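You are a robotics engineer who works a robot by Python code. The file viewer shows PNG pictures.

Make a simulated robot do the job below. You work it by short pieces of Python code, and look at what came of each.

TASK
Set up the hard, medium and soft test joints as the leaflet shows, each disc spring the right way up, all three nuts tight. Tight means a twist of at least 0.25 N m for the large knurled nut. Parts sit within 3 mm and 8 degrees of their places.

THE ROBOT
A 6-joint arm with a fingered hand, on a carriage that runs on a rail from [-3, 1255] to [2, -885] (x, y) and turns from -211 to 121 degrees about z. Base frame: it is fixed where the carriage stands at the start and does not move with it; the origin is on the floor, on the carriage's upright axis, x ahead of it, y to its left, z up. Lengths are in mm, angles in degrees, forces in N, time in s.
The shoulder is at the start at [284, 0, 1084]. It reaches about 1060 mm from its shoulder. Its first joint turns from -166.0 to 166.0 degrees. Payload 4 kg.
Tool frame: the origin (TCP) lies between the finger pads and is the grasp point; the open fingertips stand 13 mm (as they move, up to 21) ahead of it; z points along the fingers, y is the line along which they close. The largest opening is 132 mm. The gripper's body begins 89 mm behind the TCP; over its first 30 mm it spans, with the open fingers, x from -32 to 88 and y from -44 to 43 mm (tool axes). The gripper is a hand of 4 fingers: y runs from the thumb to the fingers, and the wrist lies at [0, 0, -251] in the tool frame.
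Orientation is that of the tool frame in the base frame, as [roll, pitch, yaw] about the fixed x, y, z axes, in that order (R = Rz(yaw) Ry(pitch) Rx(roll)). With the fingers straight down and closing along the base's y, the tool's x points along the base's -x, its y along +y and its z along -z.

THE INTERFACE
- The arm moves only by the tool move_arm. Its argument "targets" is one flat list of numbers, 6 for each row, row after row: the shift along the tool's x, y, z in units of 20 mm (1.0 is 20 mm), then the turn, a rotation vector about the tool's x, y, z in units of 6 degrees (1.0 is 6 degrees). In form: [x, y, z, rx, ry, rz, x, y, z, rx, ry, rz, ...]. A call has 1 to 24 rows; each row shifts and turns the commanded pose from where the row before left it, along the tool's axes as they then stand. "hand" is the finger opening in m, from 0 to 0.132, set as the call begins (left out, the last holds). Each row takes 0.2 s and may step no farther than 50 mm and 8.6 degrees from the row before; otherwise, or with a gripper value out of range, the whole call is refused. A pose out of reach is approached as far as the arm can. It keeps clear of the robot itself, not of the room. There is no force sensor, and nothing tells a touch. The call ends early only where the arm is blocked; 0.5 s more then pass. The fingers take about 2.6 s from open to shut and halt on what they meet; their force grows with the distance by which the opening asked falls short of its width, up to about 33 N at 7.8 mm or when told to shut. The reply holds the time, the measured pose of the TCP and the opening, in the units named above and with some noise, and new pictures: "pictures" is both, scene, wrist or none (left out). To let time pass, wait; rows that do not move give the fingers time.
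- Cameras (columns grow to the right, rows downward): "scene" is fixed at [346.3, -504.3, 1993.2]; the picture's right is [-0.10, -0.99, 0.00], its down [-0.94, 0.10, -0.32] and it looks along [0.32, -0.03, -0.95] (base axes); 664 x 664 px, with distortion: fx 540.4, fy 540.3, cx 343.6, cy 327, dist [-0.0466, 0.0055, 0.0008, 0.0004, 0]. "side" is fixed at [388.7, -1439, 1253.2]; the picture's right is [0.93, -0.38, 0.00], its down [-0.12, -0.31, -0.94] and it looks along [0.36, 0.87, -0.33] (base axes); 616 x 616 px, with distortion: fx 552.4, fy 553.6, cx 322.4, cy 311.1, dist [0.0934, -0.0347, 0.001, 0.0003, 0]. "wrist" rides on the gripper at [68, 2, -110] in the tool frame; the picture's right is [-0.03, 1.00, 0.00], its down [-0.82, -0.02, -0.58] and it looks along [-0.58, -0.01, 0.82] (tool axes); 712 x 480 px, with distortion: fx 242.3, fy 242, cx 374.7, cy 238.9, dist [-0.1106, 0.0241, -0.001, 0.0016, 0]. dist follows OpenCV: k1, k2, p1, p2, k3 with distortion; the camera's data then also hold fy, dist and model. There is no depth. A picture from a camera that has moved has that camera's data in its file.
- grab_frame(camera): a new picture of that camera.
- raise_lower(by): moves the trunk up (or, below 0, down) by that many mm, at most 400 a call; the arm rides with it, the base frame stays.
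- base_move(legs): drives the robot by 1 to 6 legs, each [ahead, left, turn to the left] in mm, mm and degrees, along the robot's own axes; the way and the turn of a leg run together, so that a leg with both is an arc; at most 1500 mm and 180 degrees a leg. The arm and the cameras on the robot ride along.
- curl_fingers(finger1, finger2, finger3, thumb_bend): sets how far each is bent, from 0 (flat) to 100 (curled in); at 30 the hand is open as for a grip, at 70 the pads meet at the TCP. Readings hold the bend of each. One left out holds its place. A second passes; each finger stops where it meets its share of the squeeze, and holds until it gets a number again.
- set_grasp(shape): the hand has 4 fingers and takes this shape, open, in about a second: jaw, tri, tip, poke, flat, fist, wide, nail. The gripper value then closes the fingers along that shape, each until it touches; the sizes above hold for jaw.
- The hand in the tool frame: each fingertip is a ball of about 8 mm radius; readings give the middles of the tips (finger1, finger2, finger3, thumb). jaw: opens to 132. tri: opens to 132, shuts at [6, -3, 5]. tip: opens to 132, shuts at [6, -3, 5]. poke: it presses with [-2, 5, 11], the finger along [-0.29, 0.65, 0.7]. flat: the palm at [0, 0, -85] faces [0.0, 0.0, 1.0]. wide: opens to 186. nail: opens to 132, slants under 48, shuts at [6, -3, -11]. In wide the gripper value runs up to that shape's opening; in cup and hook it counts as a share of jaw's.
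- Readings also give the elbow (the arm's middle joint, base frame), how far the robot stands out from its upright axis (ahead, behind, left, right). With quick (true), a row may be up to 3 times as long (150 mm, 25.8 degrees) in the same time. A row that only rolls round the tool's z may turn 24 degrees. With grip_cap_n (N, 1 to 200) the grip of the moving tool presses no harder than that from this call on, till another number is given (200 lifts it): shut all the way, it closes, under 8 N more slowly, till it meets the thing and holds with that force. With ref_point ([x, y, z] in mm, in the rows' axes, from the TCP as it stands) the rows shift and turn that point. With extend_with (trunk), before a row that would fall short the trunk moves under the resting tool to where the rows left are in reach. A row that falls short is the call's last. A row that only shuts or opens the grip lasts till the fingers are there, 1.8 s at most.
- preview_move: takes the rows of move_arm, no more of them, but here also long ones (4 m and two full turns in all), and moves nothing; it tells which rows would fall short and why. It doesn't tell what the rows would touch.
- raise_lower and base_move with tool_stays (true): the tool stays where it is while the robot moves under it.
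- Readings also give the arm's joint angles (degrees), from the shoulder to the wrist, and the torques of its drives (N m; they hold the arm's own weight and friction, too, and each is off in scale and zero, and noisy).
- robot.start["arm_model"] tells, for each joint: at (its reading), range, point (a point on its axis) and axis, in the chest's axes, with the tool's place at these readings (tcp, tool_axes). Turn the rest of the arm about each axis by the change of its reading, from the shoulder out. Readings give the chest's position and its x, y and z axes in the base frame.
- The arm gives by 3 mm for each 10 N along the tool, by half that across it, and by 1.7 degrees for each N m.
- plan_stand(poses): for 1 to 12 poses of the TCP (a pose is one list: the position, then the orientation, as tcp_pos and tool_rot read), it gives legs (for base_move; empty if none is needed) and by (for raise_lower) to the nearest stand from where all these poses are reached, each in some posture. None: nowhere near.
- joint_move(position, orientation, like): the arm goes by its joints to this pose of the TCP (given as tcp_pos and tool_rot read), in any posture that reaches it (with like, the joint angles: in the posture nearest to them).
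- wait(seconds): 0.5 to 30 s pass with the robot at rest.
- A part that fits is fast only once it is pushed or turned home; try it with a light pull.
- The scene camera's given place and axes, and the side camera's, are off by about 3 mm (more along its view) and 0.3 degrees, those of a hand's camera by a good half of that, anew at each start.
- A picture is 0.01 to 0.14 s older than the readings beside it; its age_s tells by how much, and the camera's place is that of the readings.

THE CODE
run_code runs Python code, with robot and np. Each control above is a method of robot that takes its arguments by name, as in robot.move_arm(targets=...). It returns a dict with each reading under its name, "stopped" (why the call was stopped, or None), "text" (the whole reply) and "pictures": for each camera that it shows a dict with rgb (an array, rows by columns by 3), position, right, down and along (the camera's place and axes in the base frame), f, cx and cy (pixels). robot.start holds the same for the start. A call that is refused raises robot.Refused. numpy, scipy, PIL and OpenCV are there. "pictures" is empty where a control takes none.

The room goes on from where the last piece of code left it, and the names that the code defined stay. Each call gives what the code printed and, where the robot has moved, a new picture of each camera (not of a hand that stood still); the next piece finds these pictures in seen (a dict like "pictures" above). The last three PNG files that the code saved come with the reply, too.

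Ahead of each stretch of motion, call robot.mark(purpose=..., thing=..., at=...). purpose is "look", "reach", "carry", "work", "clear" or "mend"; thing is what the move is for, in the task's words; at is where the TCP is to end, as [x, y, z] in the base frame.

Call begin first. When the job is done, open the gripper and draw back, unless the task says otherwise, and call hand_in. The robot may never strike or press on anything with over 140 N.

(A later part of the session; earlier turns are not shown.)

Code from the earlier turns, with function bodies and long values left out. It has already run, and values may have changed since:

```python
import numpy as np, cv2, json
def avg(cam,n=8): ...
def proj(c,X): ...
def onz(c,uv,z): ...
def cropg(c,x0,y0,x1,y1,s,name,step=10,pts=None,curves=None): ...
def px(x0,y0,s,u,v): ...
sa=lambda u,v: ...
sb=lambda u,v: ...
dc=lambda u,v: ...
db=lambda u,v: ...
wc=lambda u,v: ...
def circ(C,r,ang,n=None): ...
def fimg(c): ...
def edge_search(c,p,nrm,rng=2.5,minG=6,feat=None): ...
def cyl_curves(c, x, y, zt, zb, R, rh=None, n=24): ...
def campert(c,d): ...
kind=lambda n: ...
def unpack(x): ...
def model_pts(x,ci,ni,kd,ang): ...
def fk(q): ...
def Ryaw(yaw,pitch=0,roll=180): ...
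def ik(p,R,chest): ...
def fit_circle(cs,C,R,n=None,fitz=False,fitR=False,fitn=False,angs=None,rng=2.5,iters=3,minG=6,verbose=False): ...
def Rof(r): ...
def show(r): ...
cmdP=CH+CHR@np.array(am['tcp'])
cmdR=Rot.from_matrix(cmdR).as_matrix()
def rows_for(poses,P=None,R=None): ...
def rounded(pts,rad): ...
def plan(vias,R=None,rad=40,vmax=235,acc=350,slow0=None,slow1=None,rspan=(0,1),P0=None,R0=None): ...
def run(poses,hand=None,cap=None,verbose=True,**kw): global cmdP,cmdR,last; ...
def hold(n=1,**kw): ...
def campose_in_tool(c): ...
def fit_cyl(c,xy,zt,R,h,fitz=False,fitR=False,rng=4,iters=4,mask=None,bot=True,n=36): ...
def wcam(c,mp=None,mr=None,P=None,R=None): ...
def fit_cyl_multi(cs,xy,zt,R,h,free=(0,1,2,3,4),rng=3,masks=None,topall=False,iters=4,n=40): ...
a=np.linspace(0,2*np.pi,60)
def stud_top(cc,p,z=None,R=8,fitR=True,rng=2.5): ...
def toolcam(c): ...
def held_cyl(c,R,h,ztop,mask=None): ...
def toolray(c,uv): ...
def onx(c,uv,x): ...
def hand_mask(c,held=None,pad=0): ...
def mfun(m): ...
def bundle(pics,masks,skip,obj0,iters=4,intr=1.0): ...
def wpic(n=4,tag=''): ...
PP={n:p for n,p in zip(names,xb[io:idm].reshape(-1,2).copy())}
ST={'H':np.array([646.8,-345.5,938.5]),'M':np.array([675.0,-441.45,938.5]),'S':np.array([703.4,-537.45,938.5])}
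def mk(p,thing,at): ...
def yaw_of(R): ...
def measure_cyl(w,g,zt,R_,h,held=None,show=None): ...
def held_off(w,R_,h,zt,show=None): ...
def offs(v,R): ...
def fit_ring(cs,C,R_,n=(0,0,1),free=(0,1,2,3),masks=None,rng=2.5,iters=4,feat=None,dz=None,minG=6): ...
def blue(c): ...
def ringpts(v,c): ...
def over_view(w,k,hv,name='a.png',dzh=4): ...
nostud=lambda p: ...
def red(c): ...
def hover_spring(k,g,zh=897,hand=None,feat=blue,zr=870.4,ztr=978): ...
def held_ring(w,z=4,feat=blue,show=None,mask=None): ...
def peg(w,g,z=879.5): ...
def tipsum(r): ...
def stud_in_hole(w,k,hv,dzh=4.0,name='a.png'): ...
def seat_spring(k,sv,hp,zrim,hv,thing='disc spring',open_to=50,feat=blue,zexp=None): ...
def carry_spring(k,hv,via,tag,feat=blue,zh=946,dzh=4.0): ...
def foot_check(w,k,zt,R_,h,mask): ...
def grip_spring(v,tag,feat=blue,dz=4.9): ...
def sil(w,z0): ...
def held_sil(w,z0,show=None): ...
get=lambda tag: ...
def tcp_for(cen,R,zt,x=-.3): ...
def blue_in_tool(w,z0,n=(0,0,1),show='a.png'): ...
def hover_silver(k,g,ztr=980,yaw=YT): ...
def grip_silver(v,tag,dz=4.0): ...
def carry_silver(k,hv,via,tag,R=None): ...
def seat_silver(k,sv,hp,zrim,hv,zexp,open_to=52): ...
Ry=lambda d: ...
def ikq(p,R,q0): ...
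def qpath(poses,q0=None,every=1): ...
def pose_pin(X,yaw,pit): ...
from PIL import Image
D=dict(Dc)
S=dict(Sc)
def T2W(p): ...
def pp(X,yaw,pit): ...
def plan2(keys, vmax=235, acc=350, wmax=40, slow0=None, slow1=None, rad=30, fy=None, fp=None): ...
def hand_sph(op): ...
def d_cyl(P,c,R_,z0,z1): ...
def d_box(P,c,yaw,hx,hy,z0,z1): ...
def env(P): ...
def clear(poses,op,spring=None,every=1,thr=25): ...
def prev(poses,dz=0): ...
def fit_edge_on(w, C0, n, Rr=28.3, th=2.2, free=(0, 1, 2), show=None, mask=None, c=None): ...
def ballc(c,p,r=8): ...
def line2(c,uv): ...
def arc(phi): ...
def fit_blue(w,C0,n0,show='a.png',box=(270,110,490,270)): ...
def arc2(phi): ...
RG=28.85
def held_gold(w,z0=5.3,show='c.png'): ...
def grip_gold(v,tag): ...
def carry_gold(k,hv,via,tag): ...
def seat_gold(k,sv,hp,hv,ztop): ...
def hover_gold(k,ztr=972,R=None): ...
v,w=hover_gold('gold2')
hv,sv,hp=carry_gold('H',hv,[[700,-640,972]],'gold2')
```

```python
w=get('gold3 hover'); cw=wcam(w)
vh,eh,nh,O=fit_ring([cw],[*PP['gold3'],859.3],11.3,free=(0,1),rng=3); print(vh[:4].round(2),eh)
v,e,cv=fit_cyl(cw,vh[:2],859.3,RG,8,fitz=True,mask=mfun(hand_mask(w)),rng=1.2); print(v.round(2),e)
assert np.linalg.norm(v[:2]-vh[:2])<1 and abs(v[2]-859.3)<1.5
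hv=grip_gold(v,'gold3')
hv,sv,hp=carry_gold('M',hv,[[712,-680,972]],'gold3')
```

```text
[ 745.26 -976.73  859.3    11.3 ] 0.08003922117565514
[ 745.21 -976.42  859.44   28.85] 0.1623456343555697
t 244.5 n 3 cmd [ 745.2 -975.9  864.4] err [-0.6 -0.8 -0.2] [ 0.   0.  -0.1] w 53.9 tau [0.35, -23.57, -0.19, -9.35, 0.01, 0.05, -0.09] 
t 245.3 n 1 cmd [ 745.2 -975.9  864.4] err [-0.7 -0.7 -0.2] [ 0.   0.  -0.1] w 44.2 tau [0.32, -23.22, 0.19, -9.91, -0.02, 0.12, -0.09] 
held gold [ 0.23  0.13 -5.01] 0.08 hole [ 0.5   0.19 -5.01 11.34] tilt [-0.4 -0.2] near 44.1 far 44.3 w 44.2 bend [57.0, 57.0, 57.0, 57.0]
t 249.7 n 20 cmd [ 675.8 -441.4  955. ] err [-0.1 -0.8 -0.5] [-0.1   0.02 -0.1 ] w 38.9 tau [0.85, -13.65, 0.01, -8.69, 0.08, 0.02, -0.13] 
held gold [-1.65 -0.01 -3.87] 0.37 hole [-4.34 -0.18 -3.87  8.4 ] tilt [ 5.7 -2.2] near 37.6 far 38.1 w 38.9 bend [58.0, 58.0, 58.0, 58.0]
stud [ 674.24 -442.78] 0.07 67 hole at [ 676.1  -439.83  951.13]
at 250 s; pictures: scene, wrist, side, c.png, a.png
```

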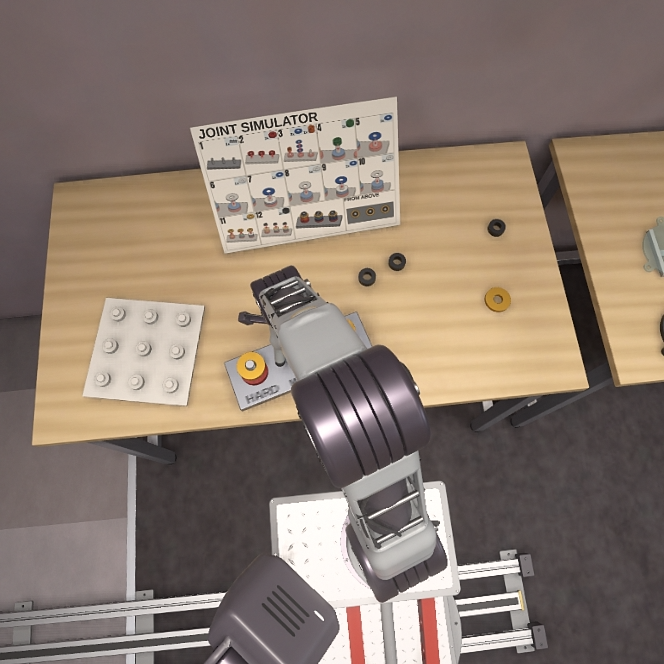

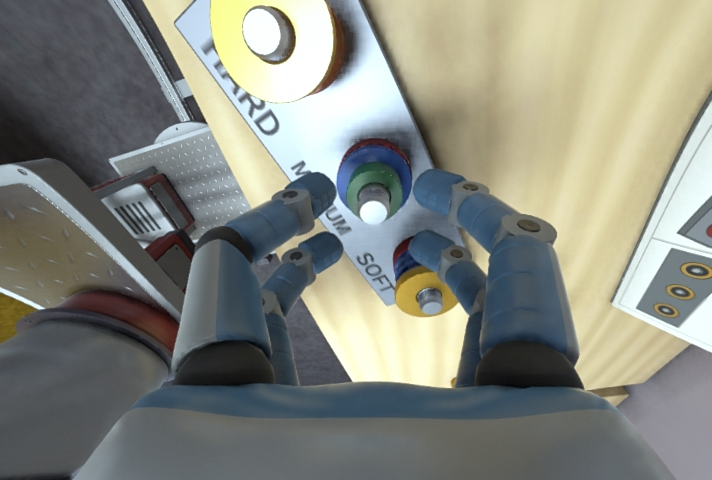

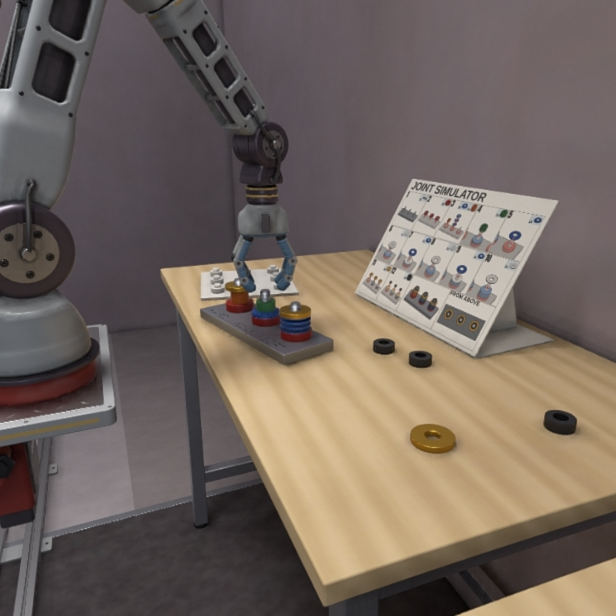

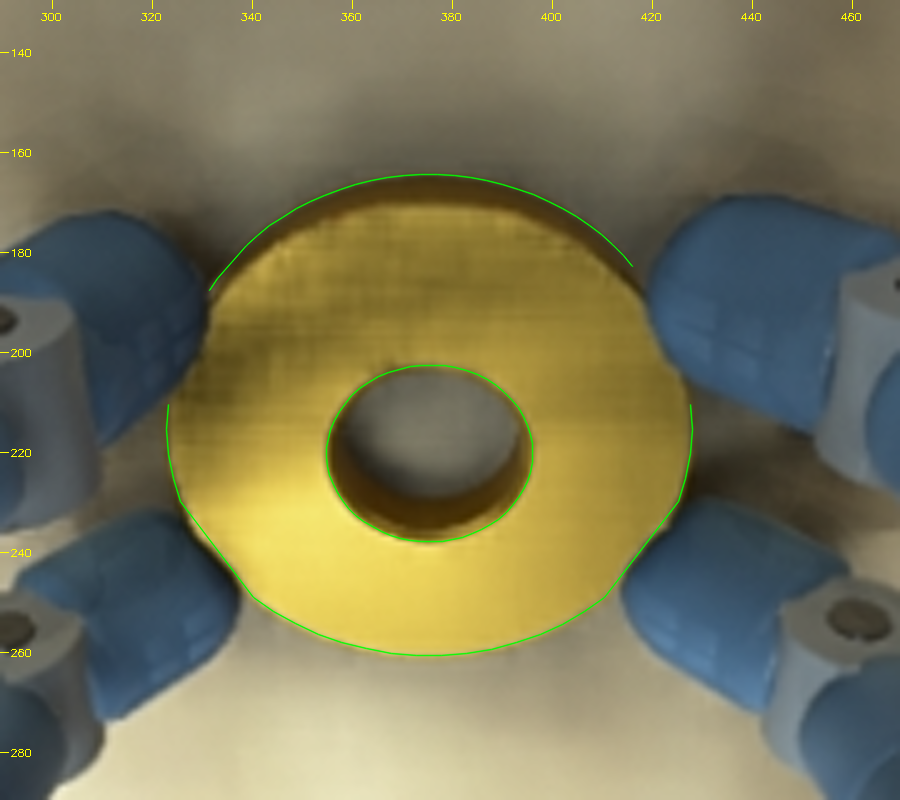

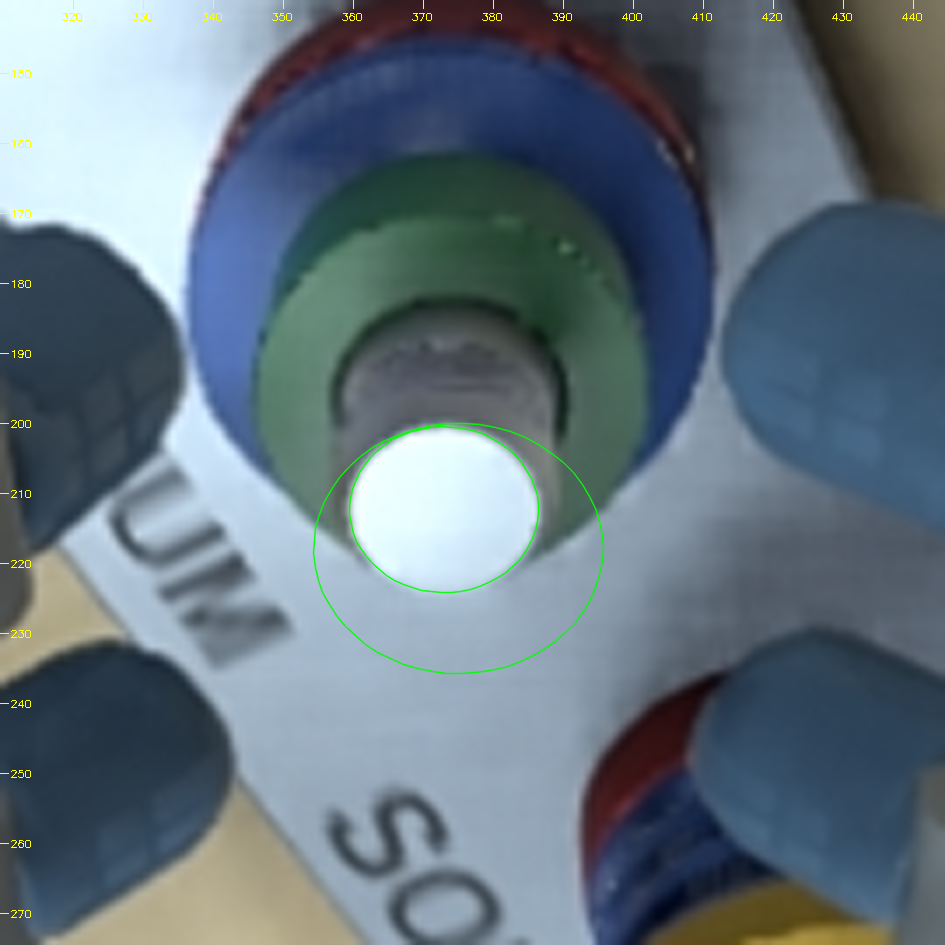

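```python
sc=avg('scene',6); sd=avg('side',6); S['rgb']=sc['rgb']; D['rgb']=sd['rgb']
for c_ in(S,D): c_.pop('f32',None); [c_.pop(k) for k in list(c_) if k.startswith('_')]
g=onz(S,np.array([[497.5,299.3]]),859.3)[0]; g2=onz(D,np.array([[432.7,435.0]]),859.3)[0]; print(g.round(1),g2.round(1))
i1=cropg(S,460,265,535,335,8,None,curves=[proj(S,circ(g,RG,a))]); i2=cropg(D,395,403,470,473,8,None,curves=[proj(D,circ(g,RG,a))])
Image.fromarray(np.hstack([i1,i2])).save('a.png')
```

```text
[ 763.7 -899.7  859.3] [ 766.5 -899.8  859.3]
at 250 s; pictures: a.png
```

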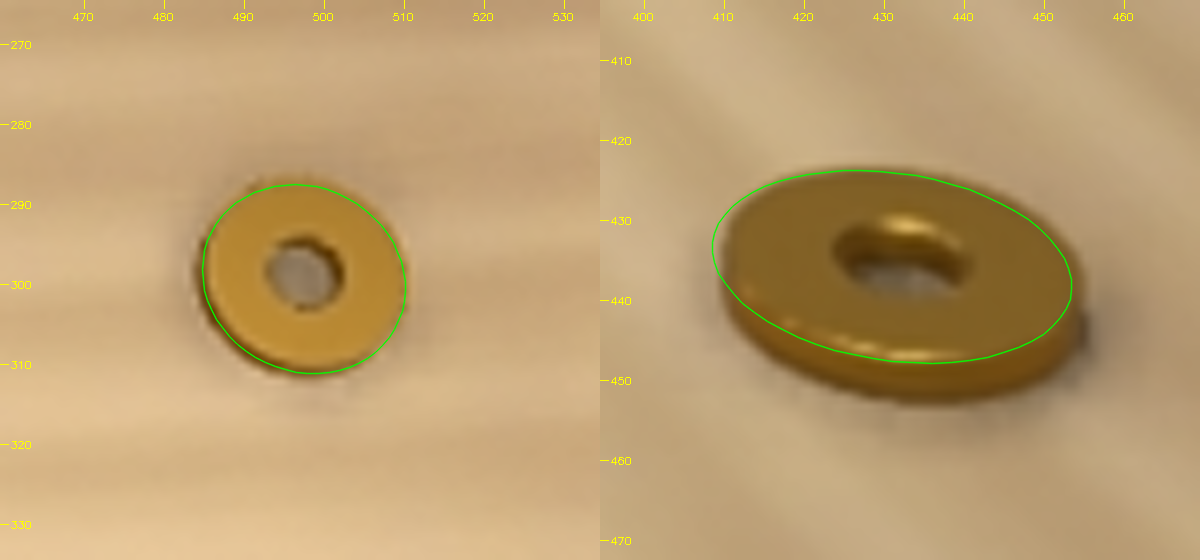

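```python
g=np.array([765.5,-899.8]); mk('mend','gold washer',[*g,864])
r=run(plan([[*cmdP[:2],974],[*g,962],[*g,888]],rad=[16,65]),hand=54)
w=wpic(tag='gold3b hover'); cw=wcam(w)
vh,eh,nh,O=fit_ring([cw],[*g,859.3],11.3,free=(0,1),rng=4); print(vh[:4].round(2),eh)
v,e,cv=fit_cyl(cw,vh[:2],859.3,RG,8,fitz=True,mask=mfun(hand_mask(w)),rng=1.2); print(v.round(2),e)
cropg(w,290,130,470,290,5,'a.png',curves=cv+[ringpts(vh,cw)],step=20)
```

```text
t 253.0 n 15 cmd [ 765.5 -899.8  888. ] err [0.8 0.9 0.2] [ 0.   0.  -0.1] w 53.5 tau [-0.16, -22.07, 0.14, -9.04, -0.1, -0.01, -0.06] 
[ 764.61 -901.14  859.3    11.3 ] 0.0974665089163857
[ 764.64 -900.44  860.25   28.85] 0.08760513646084699
at 253 s; pictures: scene, wrist, side, a.png
```

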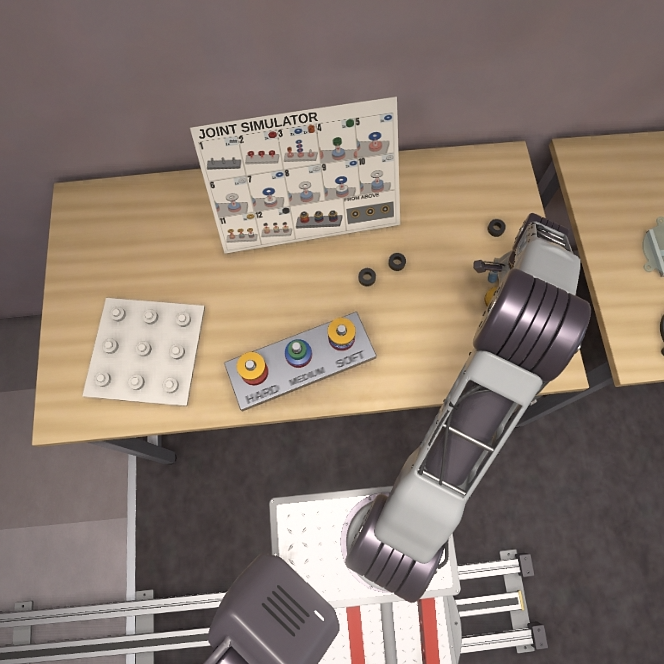

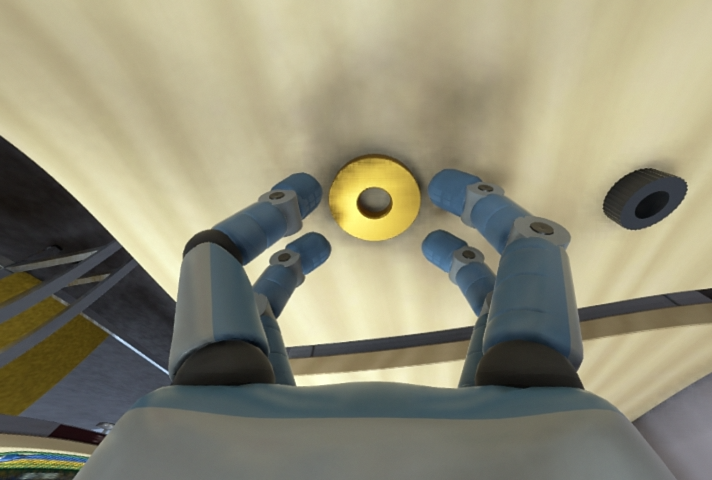

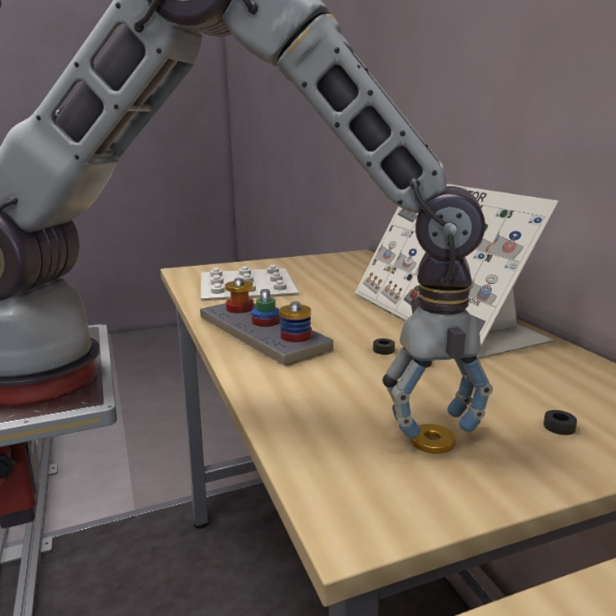

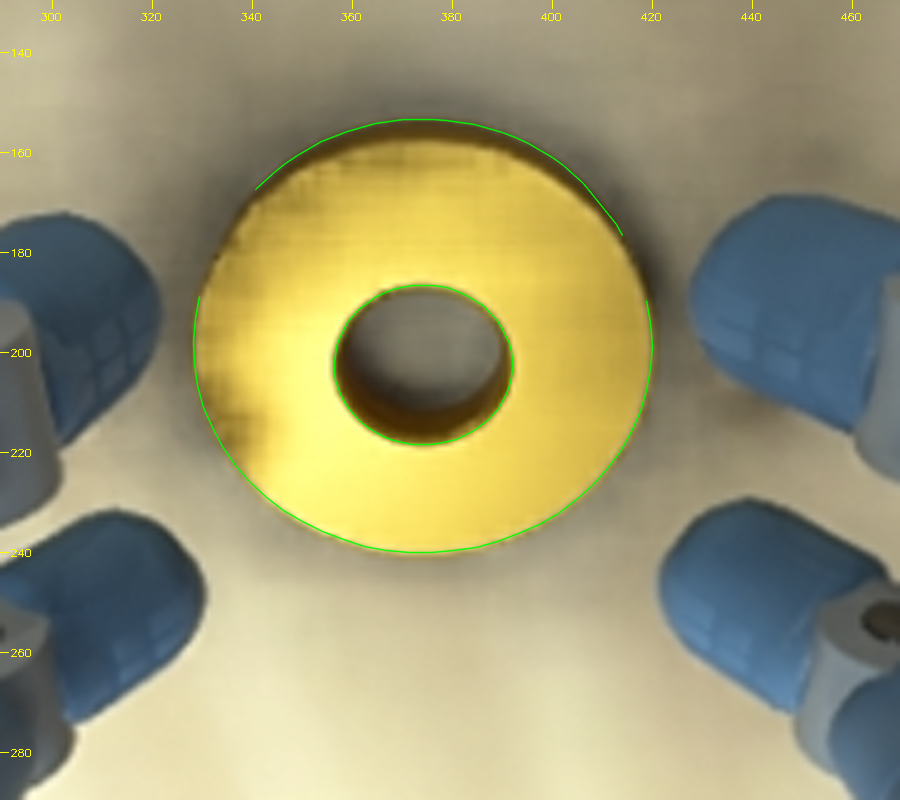

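```python
p=v[:2]-offs(np.array([.5,.1,0]),cmdR)[:2]
r=run(plan([[*p,878],[*p,863.7]],rad=6,vmax=55))
r=hold(1,hand=37,cap=5.5)
w=wpic(3,tag='gold3b grip'); hv,tl=held_gold(w,4.6)
mk('carry','gold washer',[*ST['M'][:2],932])
r=run(plan([[*p,878]],vmax=40,slow0=(6,22)))
w=wpic(3,tag='gold3b lift'); hv,tl=held_gold(w,5,show='a.png')
```

```text
t 253.9 n 3 cmd [ 764.6 -899.9  863.7] err [-0.5  0.5  0.3] [-0.02 -0.1  -0.1 ] w 53.5 tau [0.14, -19.95, -0.02, -8.61, -0.07, -0.05, -0.04] 
t 255.2 n 1 cmd [ 764.6 -899.9  863.7] err [-0.2  0.2 -0.1] [-0.12 -0.08 -0.1 ] w 43.5 tau [0.85, -20.48, -0.17, -7.44, 0.1, 0.43, -0.18] 
held gold [ 0.78 -0.   -4.38] 0.09 hole [ 1.05  0.11 -4.38 11.35] tilt [-0.2 -0.1] near 41.1 far 42.3 w 43.5 bend [58.0, 57.0, 57.0, 57.0]
t 256.3 n 3 cmd [ 764.6 -899.9  878. ] err [-1.8 -0.6 -0.1] [ 0.   0.  -0.1] w 43.5 tau [0.3, -22.28, -0.03, -10.07, -0.02, 0.12, -0.05] 
held gold [ 0.79 -0.06 -4.69] 0.15 hole [ 1.29 -0.05 -4.69 11.24] tilt [-0.5 -0.1] near 42.3 far 42.3 w 43.5 bend [58.0, 57.0, 57.0, 57.0]
at 256 s; pictures: scene, wrist, side, c.png, a.png
```

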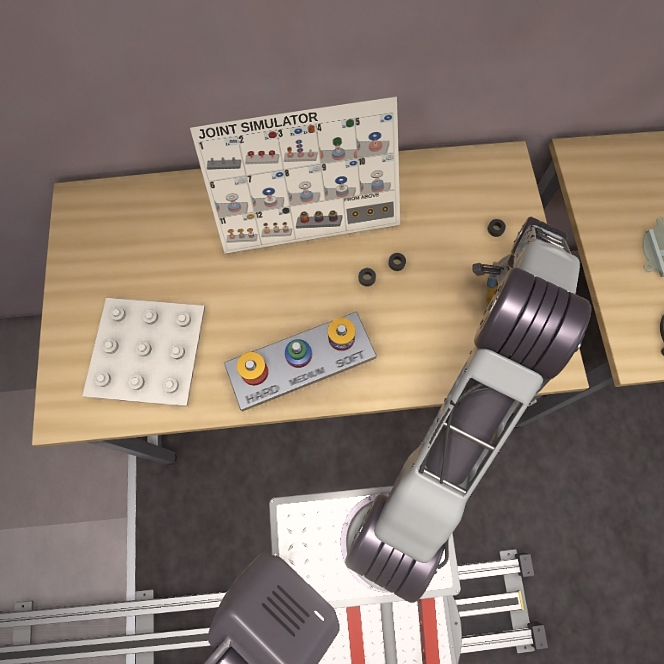

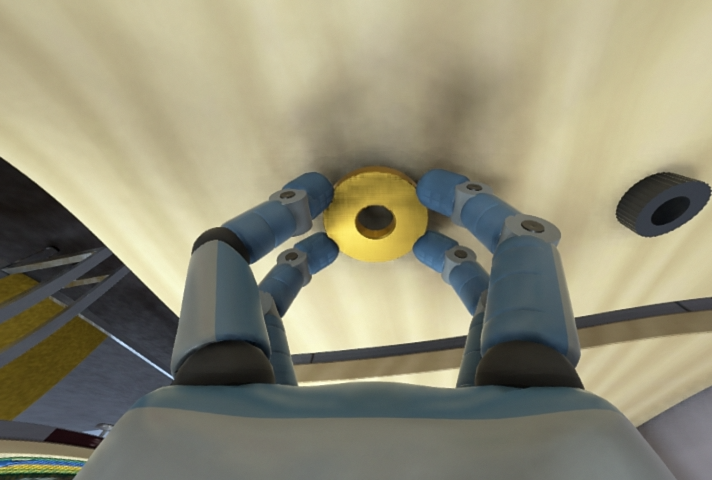

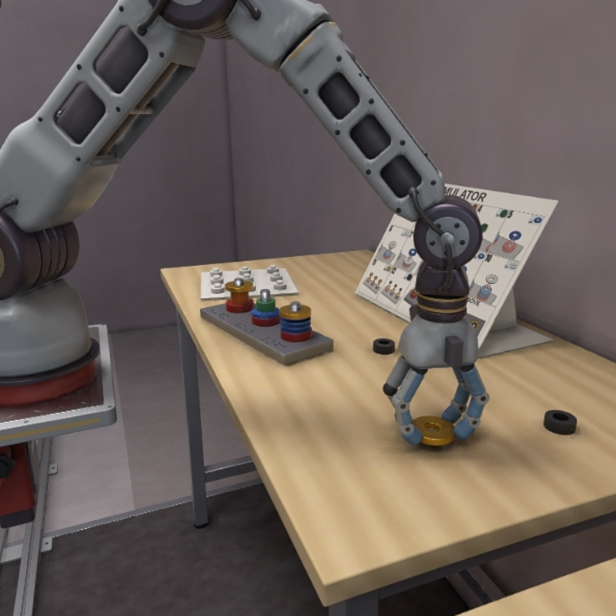

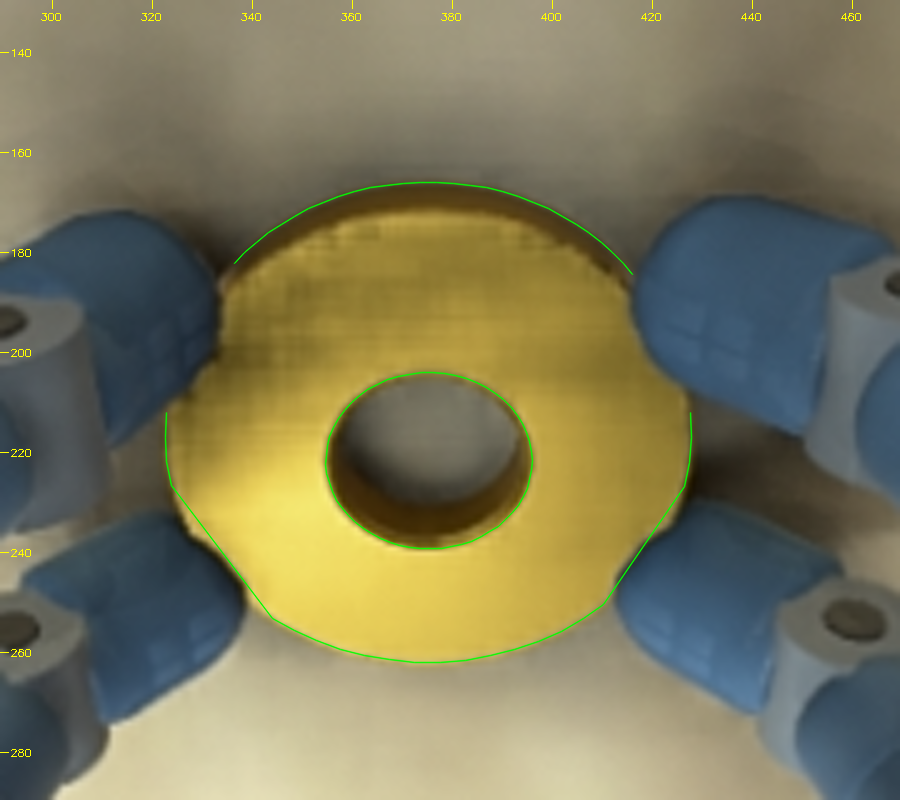

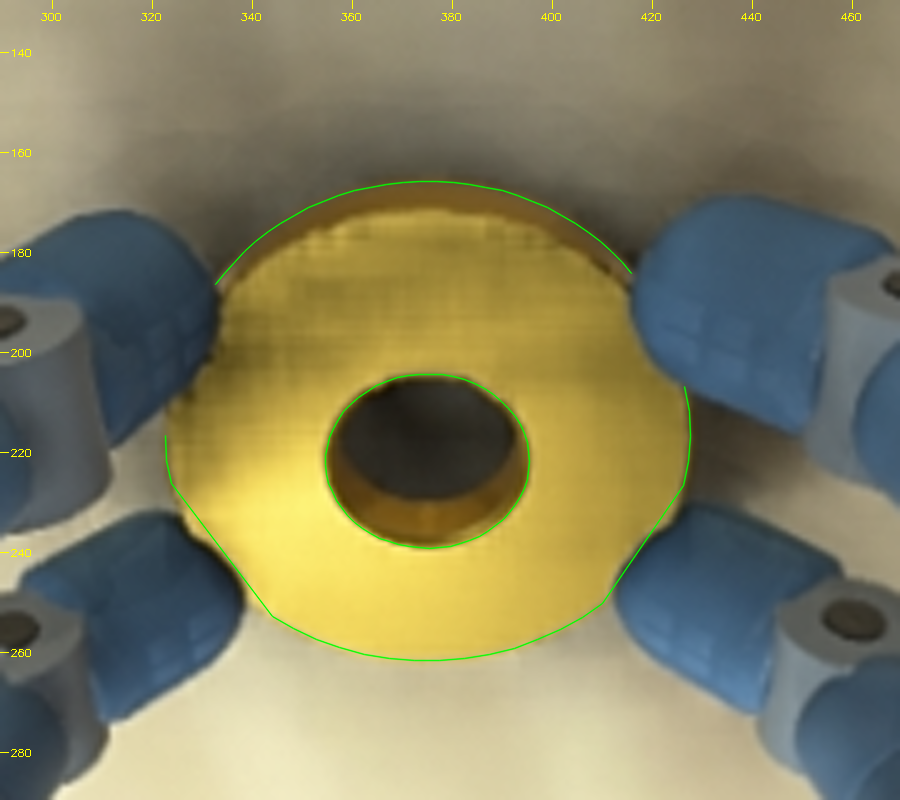

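```python
def over_stud_gold(k,hv,tag):
    w=wpic(tag=tag+' over '+k); hv,tl=held_gold(w,-hv[2],show=None); cw=wcam(w); t=toolcam(w)
    hs=[proj(t,circ(hv-[0,0,d],10.3,a)).astype(np.float32) for d in(0,8)]
    inside=lambda p:np.array([all(cv2.pointPolygonTest(h,(float(u),float(v)),False)>0 for h in hs) for u,v in p])
    sv,e,n_,O=fit_ring([cw],[*(w['P']+offs(hv,w['R']))[:2],938.5],8,free=(0,1),masks=[inside],rng=2.5,minG=3); hp=w['P']+offs(hv,w['R'])
    print('stud',sv[:2].round(2),round(e,2),n_,'hole at',hp.round(2))
    cropg(w,310,140,445,275,7,'a.png',curves=[ringpts(sv,cw),proj(t,circ(hv,11.2,a))])
    return hv,sv,hp
t2=np.array([674.5,-442.6])-offs(hv,cmdR)[:2]
ps=plan([[748,-740,886],[722,-625,972],[*t2,974],[*t2,955]],rad=[60,50,16],vmax=170,acc=220); clear(ps,44,thr=14)
r=run(ps); hv,sv,hp=over_stud_gold('M',hv,'gold3b')
```

```text
0 [ 767. -877.  874.] [(np.float64(13.1), 'table', 'near0')]
1 [ 766. -863.  874.] [(np.float64(13.8), 'table', 'near0')]
t 260.6 n 19 cmd [ 674.7 -441.8  955. ] err [-1.1 -0.3  1.2] [ 0.   0.  -0.1] w 43.6 tau [0.71, -14.79, 0.04, -9.19, 0.07, 0.06, -0.15] 
held gold [ 0.61  0.16 -4.71] 0.1 hole [ 1.160e+00  1.000e-02 -4.710e+00  1.113e+01] tilt [-0.8 -0.3] near 41.6 far 42.3 w 43.6 bend [58.0, 57.0, 57.0, 57.0]
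stud [ 674.47 -442.21] 0.17 48 hole at [ 674.75 -442.47  950.29]
at 261 s; pictures: scene, wrist, side, a.png
```

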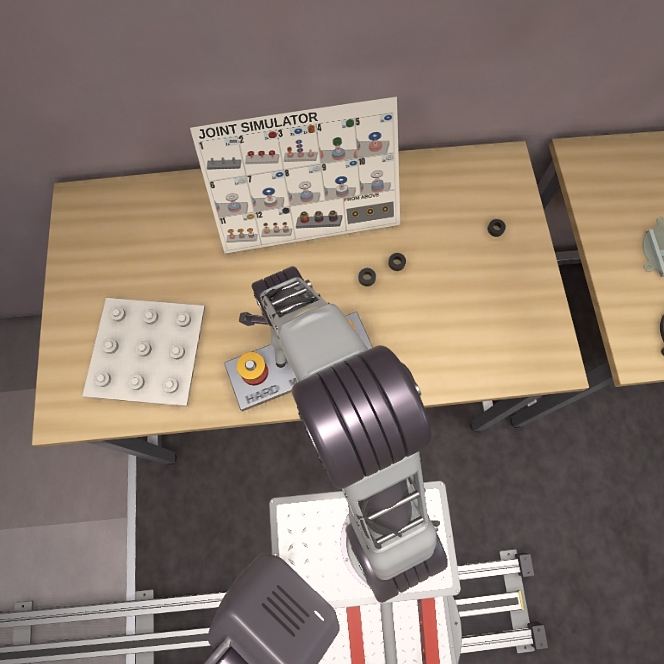

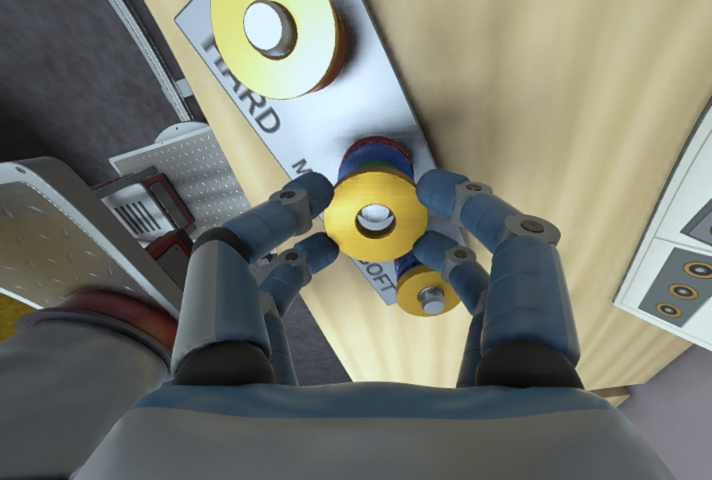

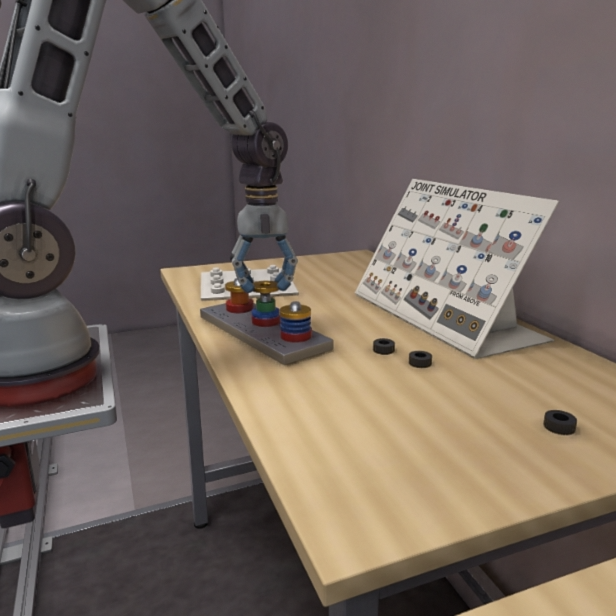

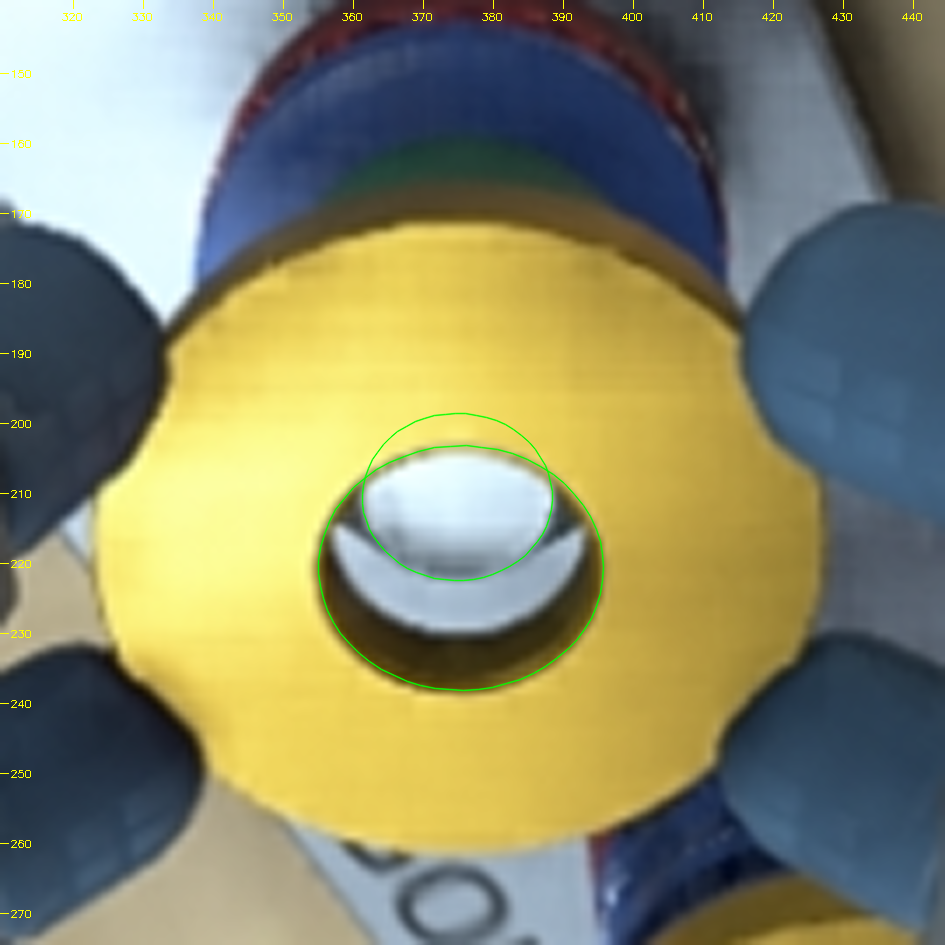

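```python
vM=seat_gold('M',sv,hp,hv,926.6)
```

```text
t 261.7 n 4 cmd [ 674.4 -441.6  932. ] err [-0.  -1.1 -0.8] [ 0.   0.  -0.1] w 43.5 tau [0.37, -15.05, 0.01, -8.04, -0.02, 0.27, -0.06] 
t 263.0 n 1 cmd [ 674.4 -441.6  932. ] err [-0.5 -0.9 -0.2] [ 0.   0.  -0.1] w 53.2 tau [0.34, -14.34, 0.11, -8.29, -0.03, 0.07, -0.11] 
seated [ 674.53 -442.06  926.69   28.85] 0.1
at 263 s; pictures: scene, wrist, side, b.png
```

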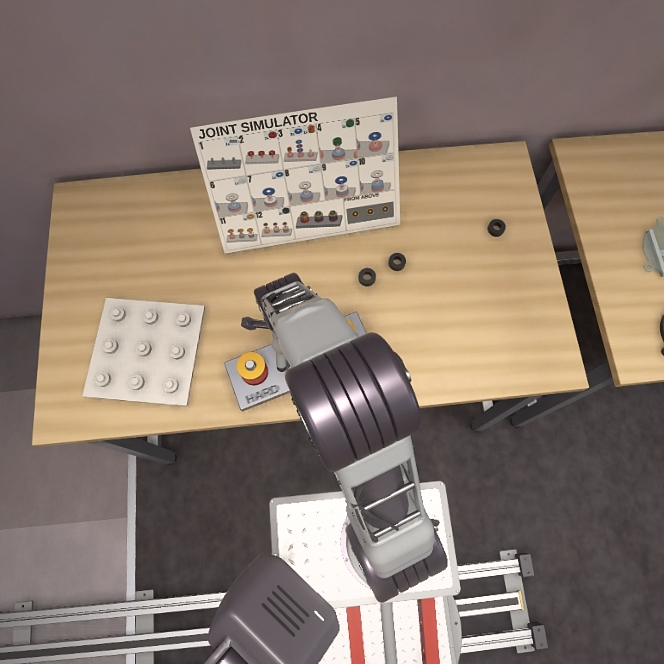

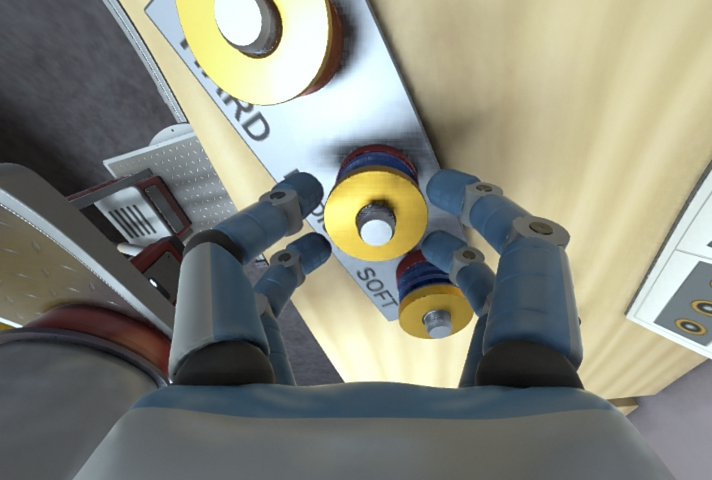

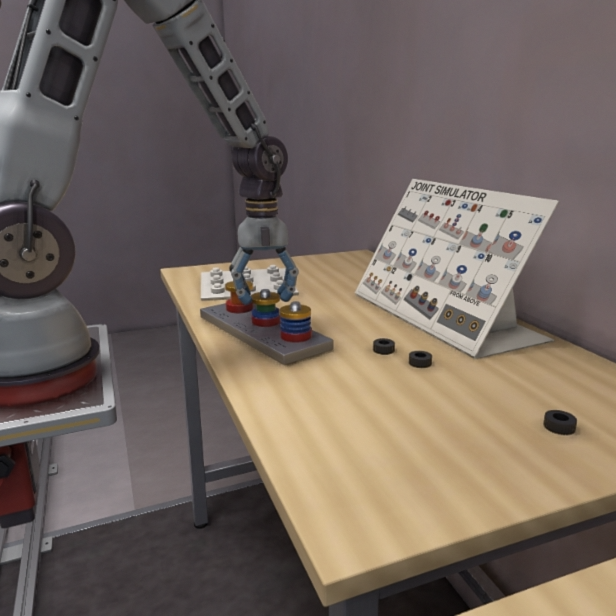

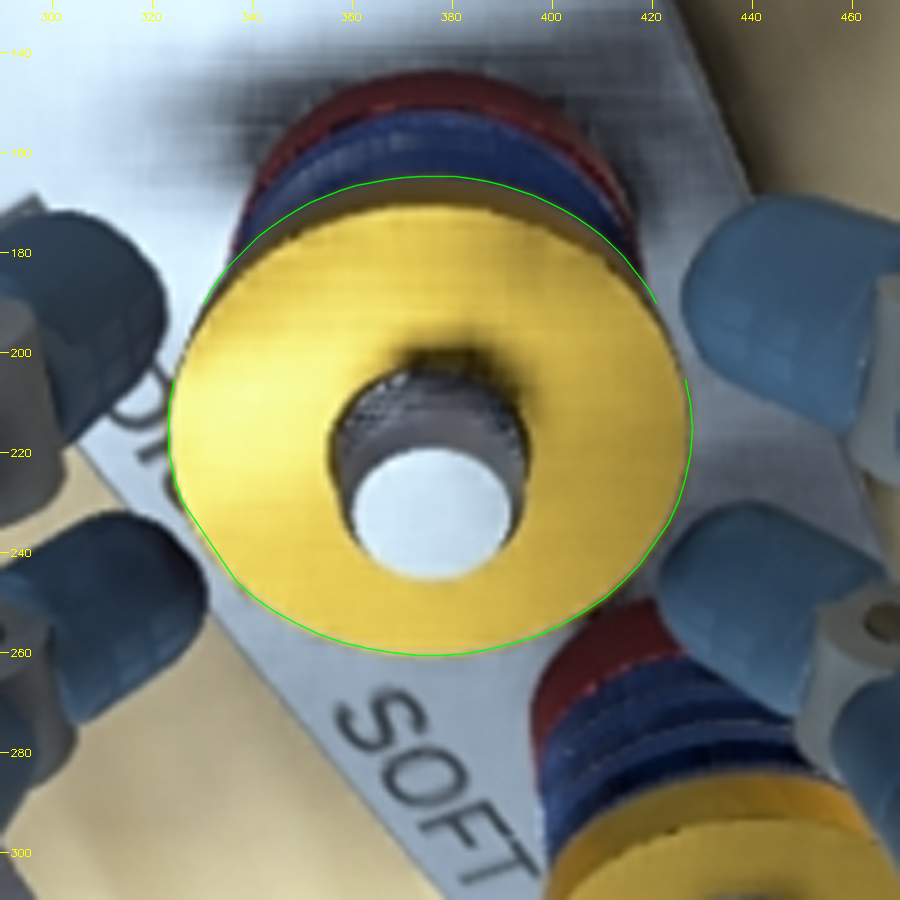

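```python
g=PP['nut1']+[-.3,-.5]; mk('reach','knurled nut',[*g,867.5])
ps=plan([[*cmdP[:2],974],[*g,964],[*g,894]],Ryaw(172),rad=[28,60],rspan=(.1,.92)); clear(ps,36,thr=10); print(len(ps))
r=run(ps[:2]); 
r=run(ps[2:],hand=36)
w=wpic(tag='nut1 hover'); v=measure_cyl(w,g,866.8,19.4,15.5,show='a.png')
cropg(w,320,140,430,250,9,'b.png',step=20)
```

```text
0 [ 678. -424.  935.] [(np.float64(9.4), 'M', 'near0')]
17
t 263.8 n 2 cmd [ 676.4 -443.5  960.7] err [-0.5 -0.1  0.6] [-0.02 -0.1  -0.1 ] w 53.9 tau [0.69, -13.22, -0.22, -9.09, -0.03, 0.21, -0.19] 
t 267.3 n 15 cmd [ 847.7 -610.7  894. ] err [-0.8 -2.5 -1.1] [ 0.13  0.18 -0.2 ] w 36.4 tau [0.66, -21.53, -0.22, -8.93, 0.01, 0.01, -0.05] 
measured [ 847.54 -609.93  869.36   19.4 ] res 0.15 shift [-0.2  0.8]
at 267 s; pictures: scene, wrist, side, a.png, b.png
```

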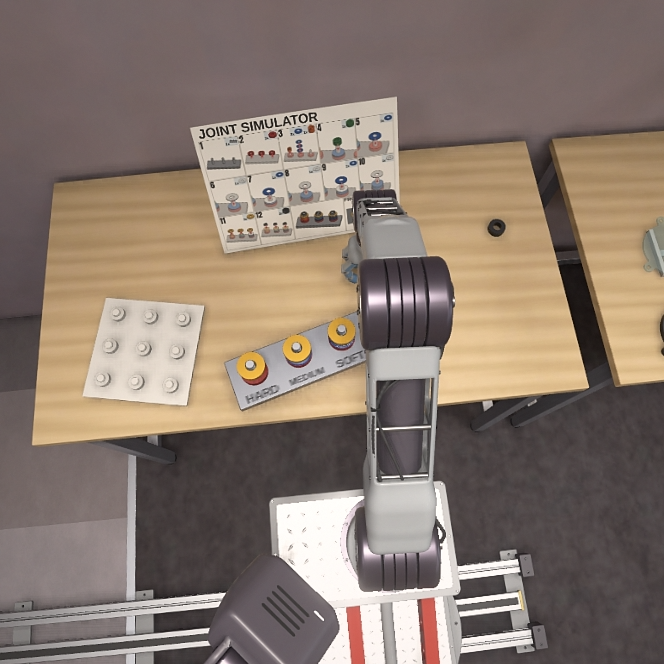

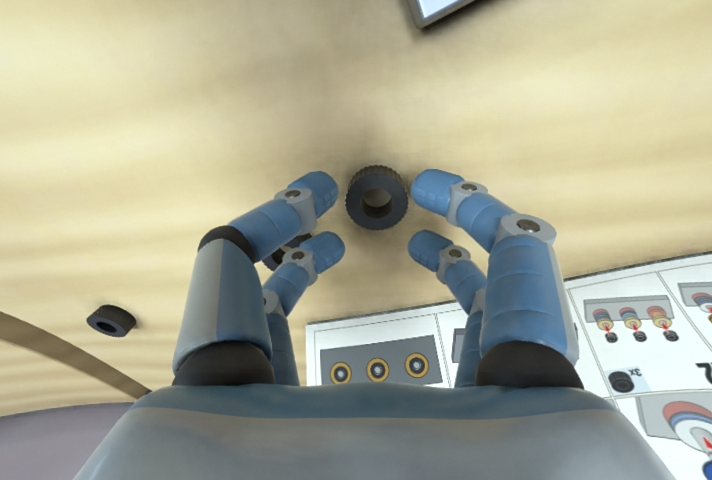

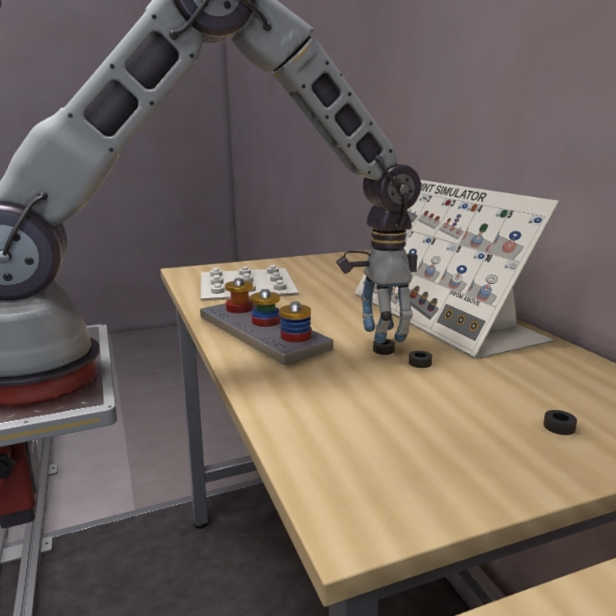

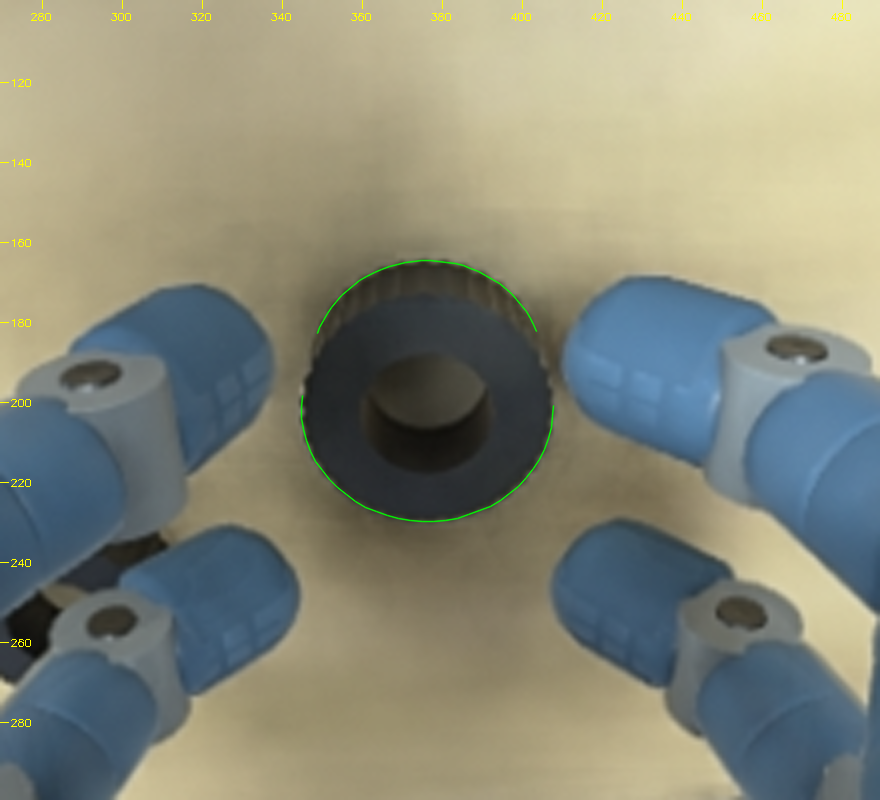

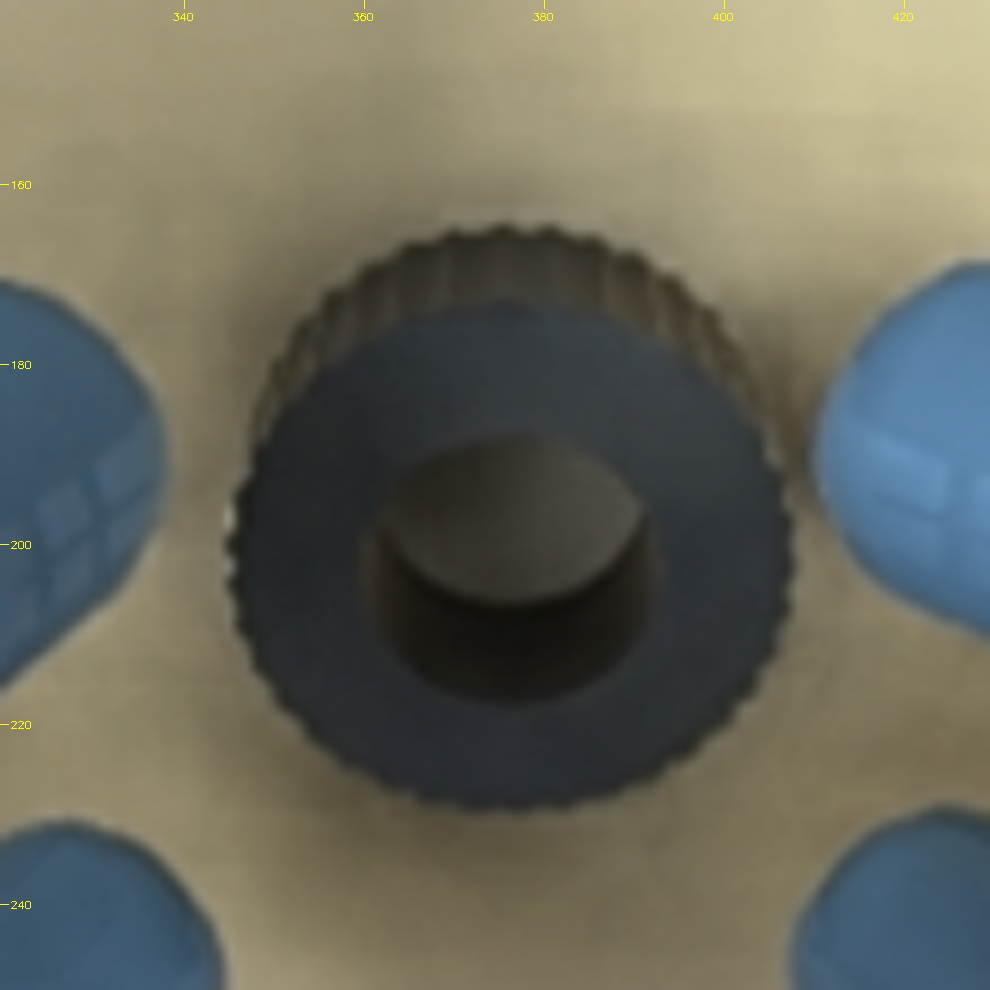

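```python
cw=wcam(w); m=mfun(hand_mask(w))
v,e,cv=fit_cyl(cw,v[:2],867.3,19.6,16,fitR=True,mask=m,rng=2); print(v.round(2),e); RN=float(v[3]); HN=16
def held_nut(w,z0=0.5,show='c.png'):
    t=toolcam(w); m=mfun(hand_mask(w,pad=-1.5))
    v,e,cv=fit_cyl(t,[.4,0],-z0,RN,HN,mask=m,rng=4)
    v,e,cv=fit_cyl(t,v[:2],-z0,RN,HN,fitz=True,mask=m,rng=2)
    print('held nut',v[:3].round(2),round(e,2),tipsum(w['r']))
    if show:
        w2=dict(w); w2['rgb']=(255*(w['rgb']/255.)**.55).astype(np.uint8)
        cropg(w2,315,150,440,280,8,show,curves=cv+[proj(t,circ(v[:3],10.2,a))],step=20)
    return v[:3]
def grip_nut(v,tag):
    p=v[:2]-offs(np.array([.5,.1,0]),cmdR)[:2]
    r=run(plan([[*p,882],[*p,867.8]],rad=6,vmax=55))
    r=hold(1,hand=11,cap=6)
    w=wpic(3,tag=tag+' grip'); return held_nut(w)
hv=grip_nut(v,'nut1')
```

```text
[ 848.61 -610.1   867.3    19.67] 0.15033475096556664
t 268.3 n 3 cmd [ 848.1 -610.1  867.8] err [-0.8 -1.  -0.6] [ 0.11  0.08 -0.2 ] w 36.4 tau [0.25, -22.23, 0.08, -8.74, 0.01, 0.07, -0.1] 
t 270.1 n 1 cmd [ 848.1 -610.1  867.8] err [-0.8 -1.  -0.1] [ 0.1  -0.01 -0.2 ] w 18.4 tau [0.63, -22.19, -0.1, -9.19, -0.01, 0.17, -0.08] 
held nut [ 0.43  0.29 -0.05] 0.19 near 16.8 far 18.5 w 18.4 bend [65.0, 64.0, 65.0, 65.0]
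at 270 s; pictures: scene, wrist, side, c.png
```

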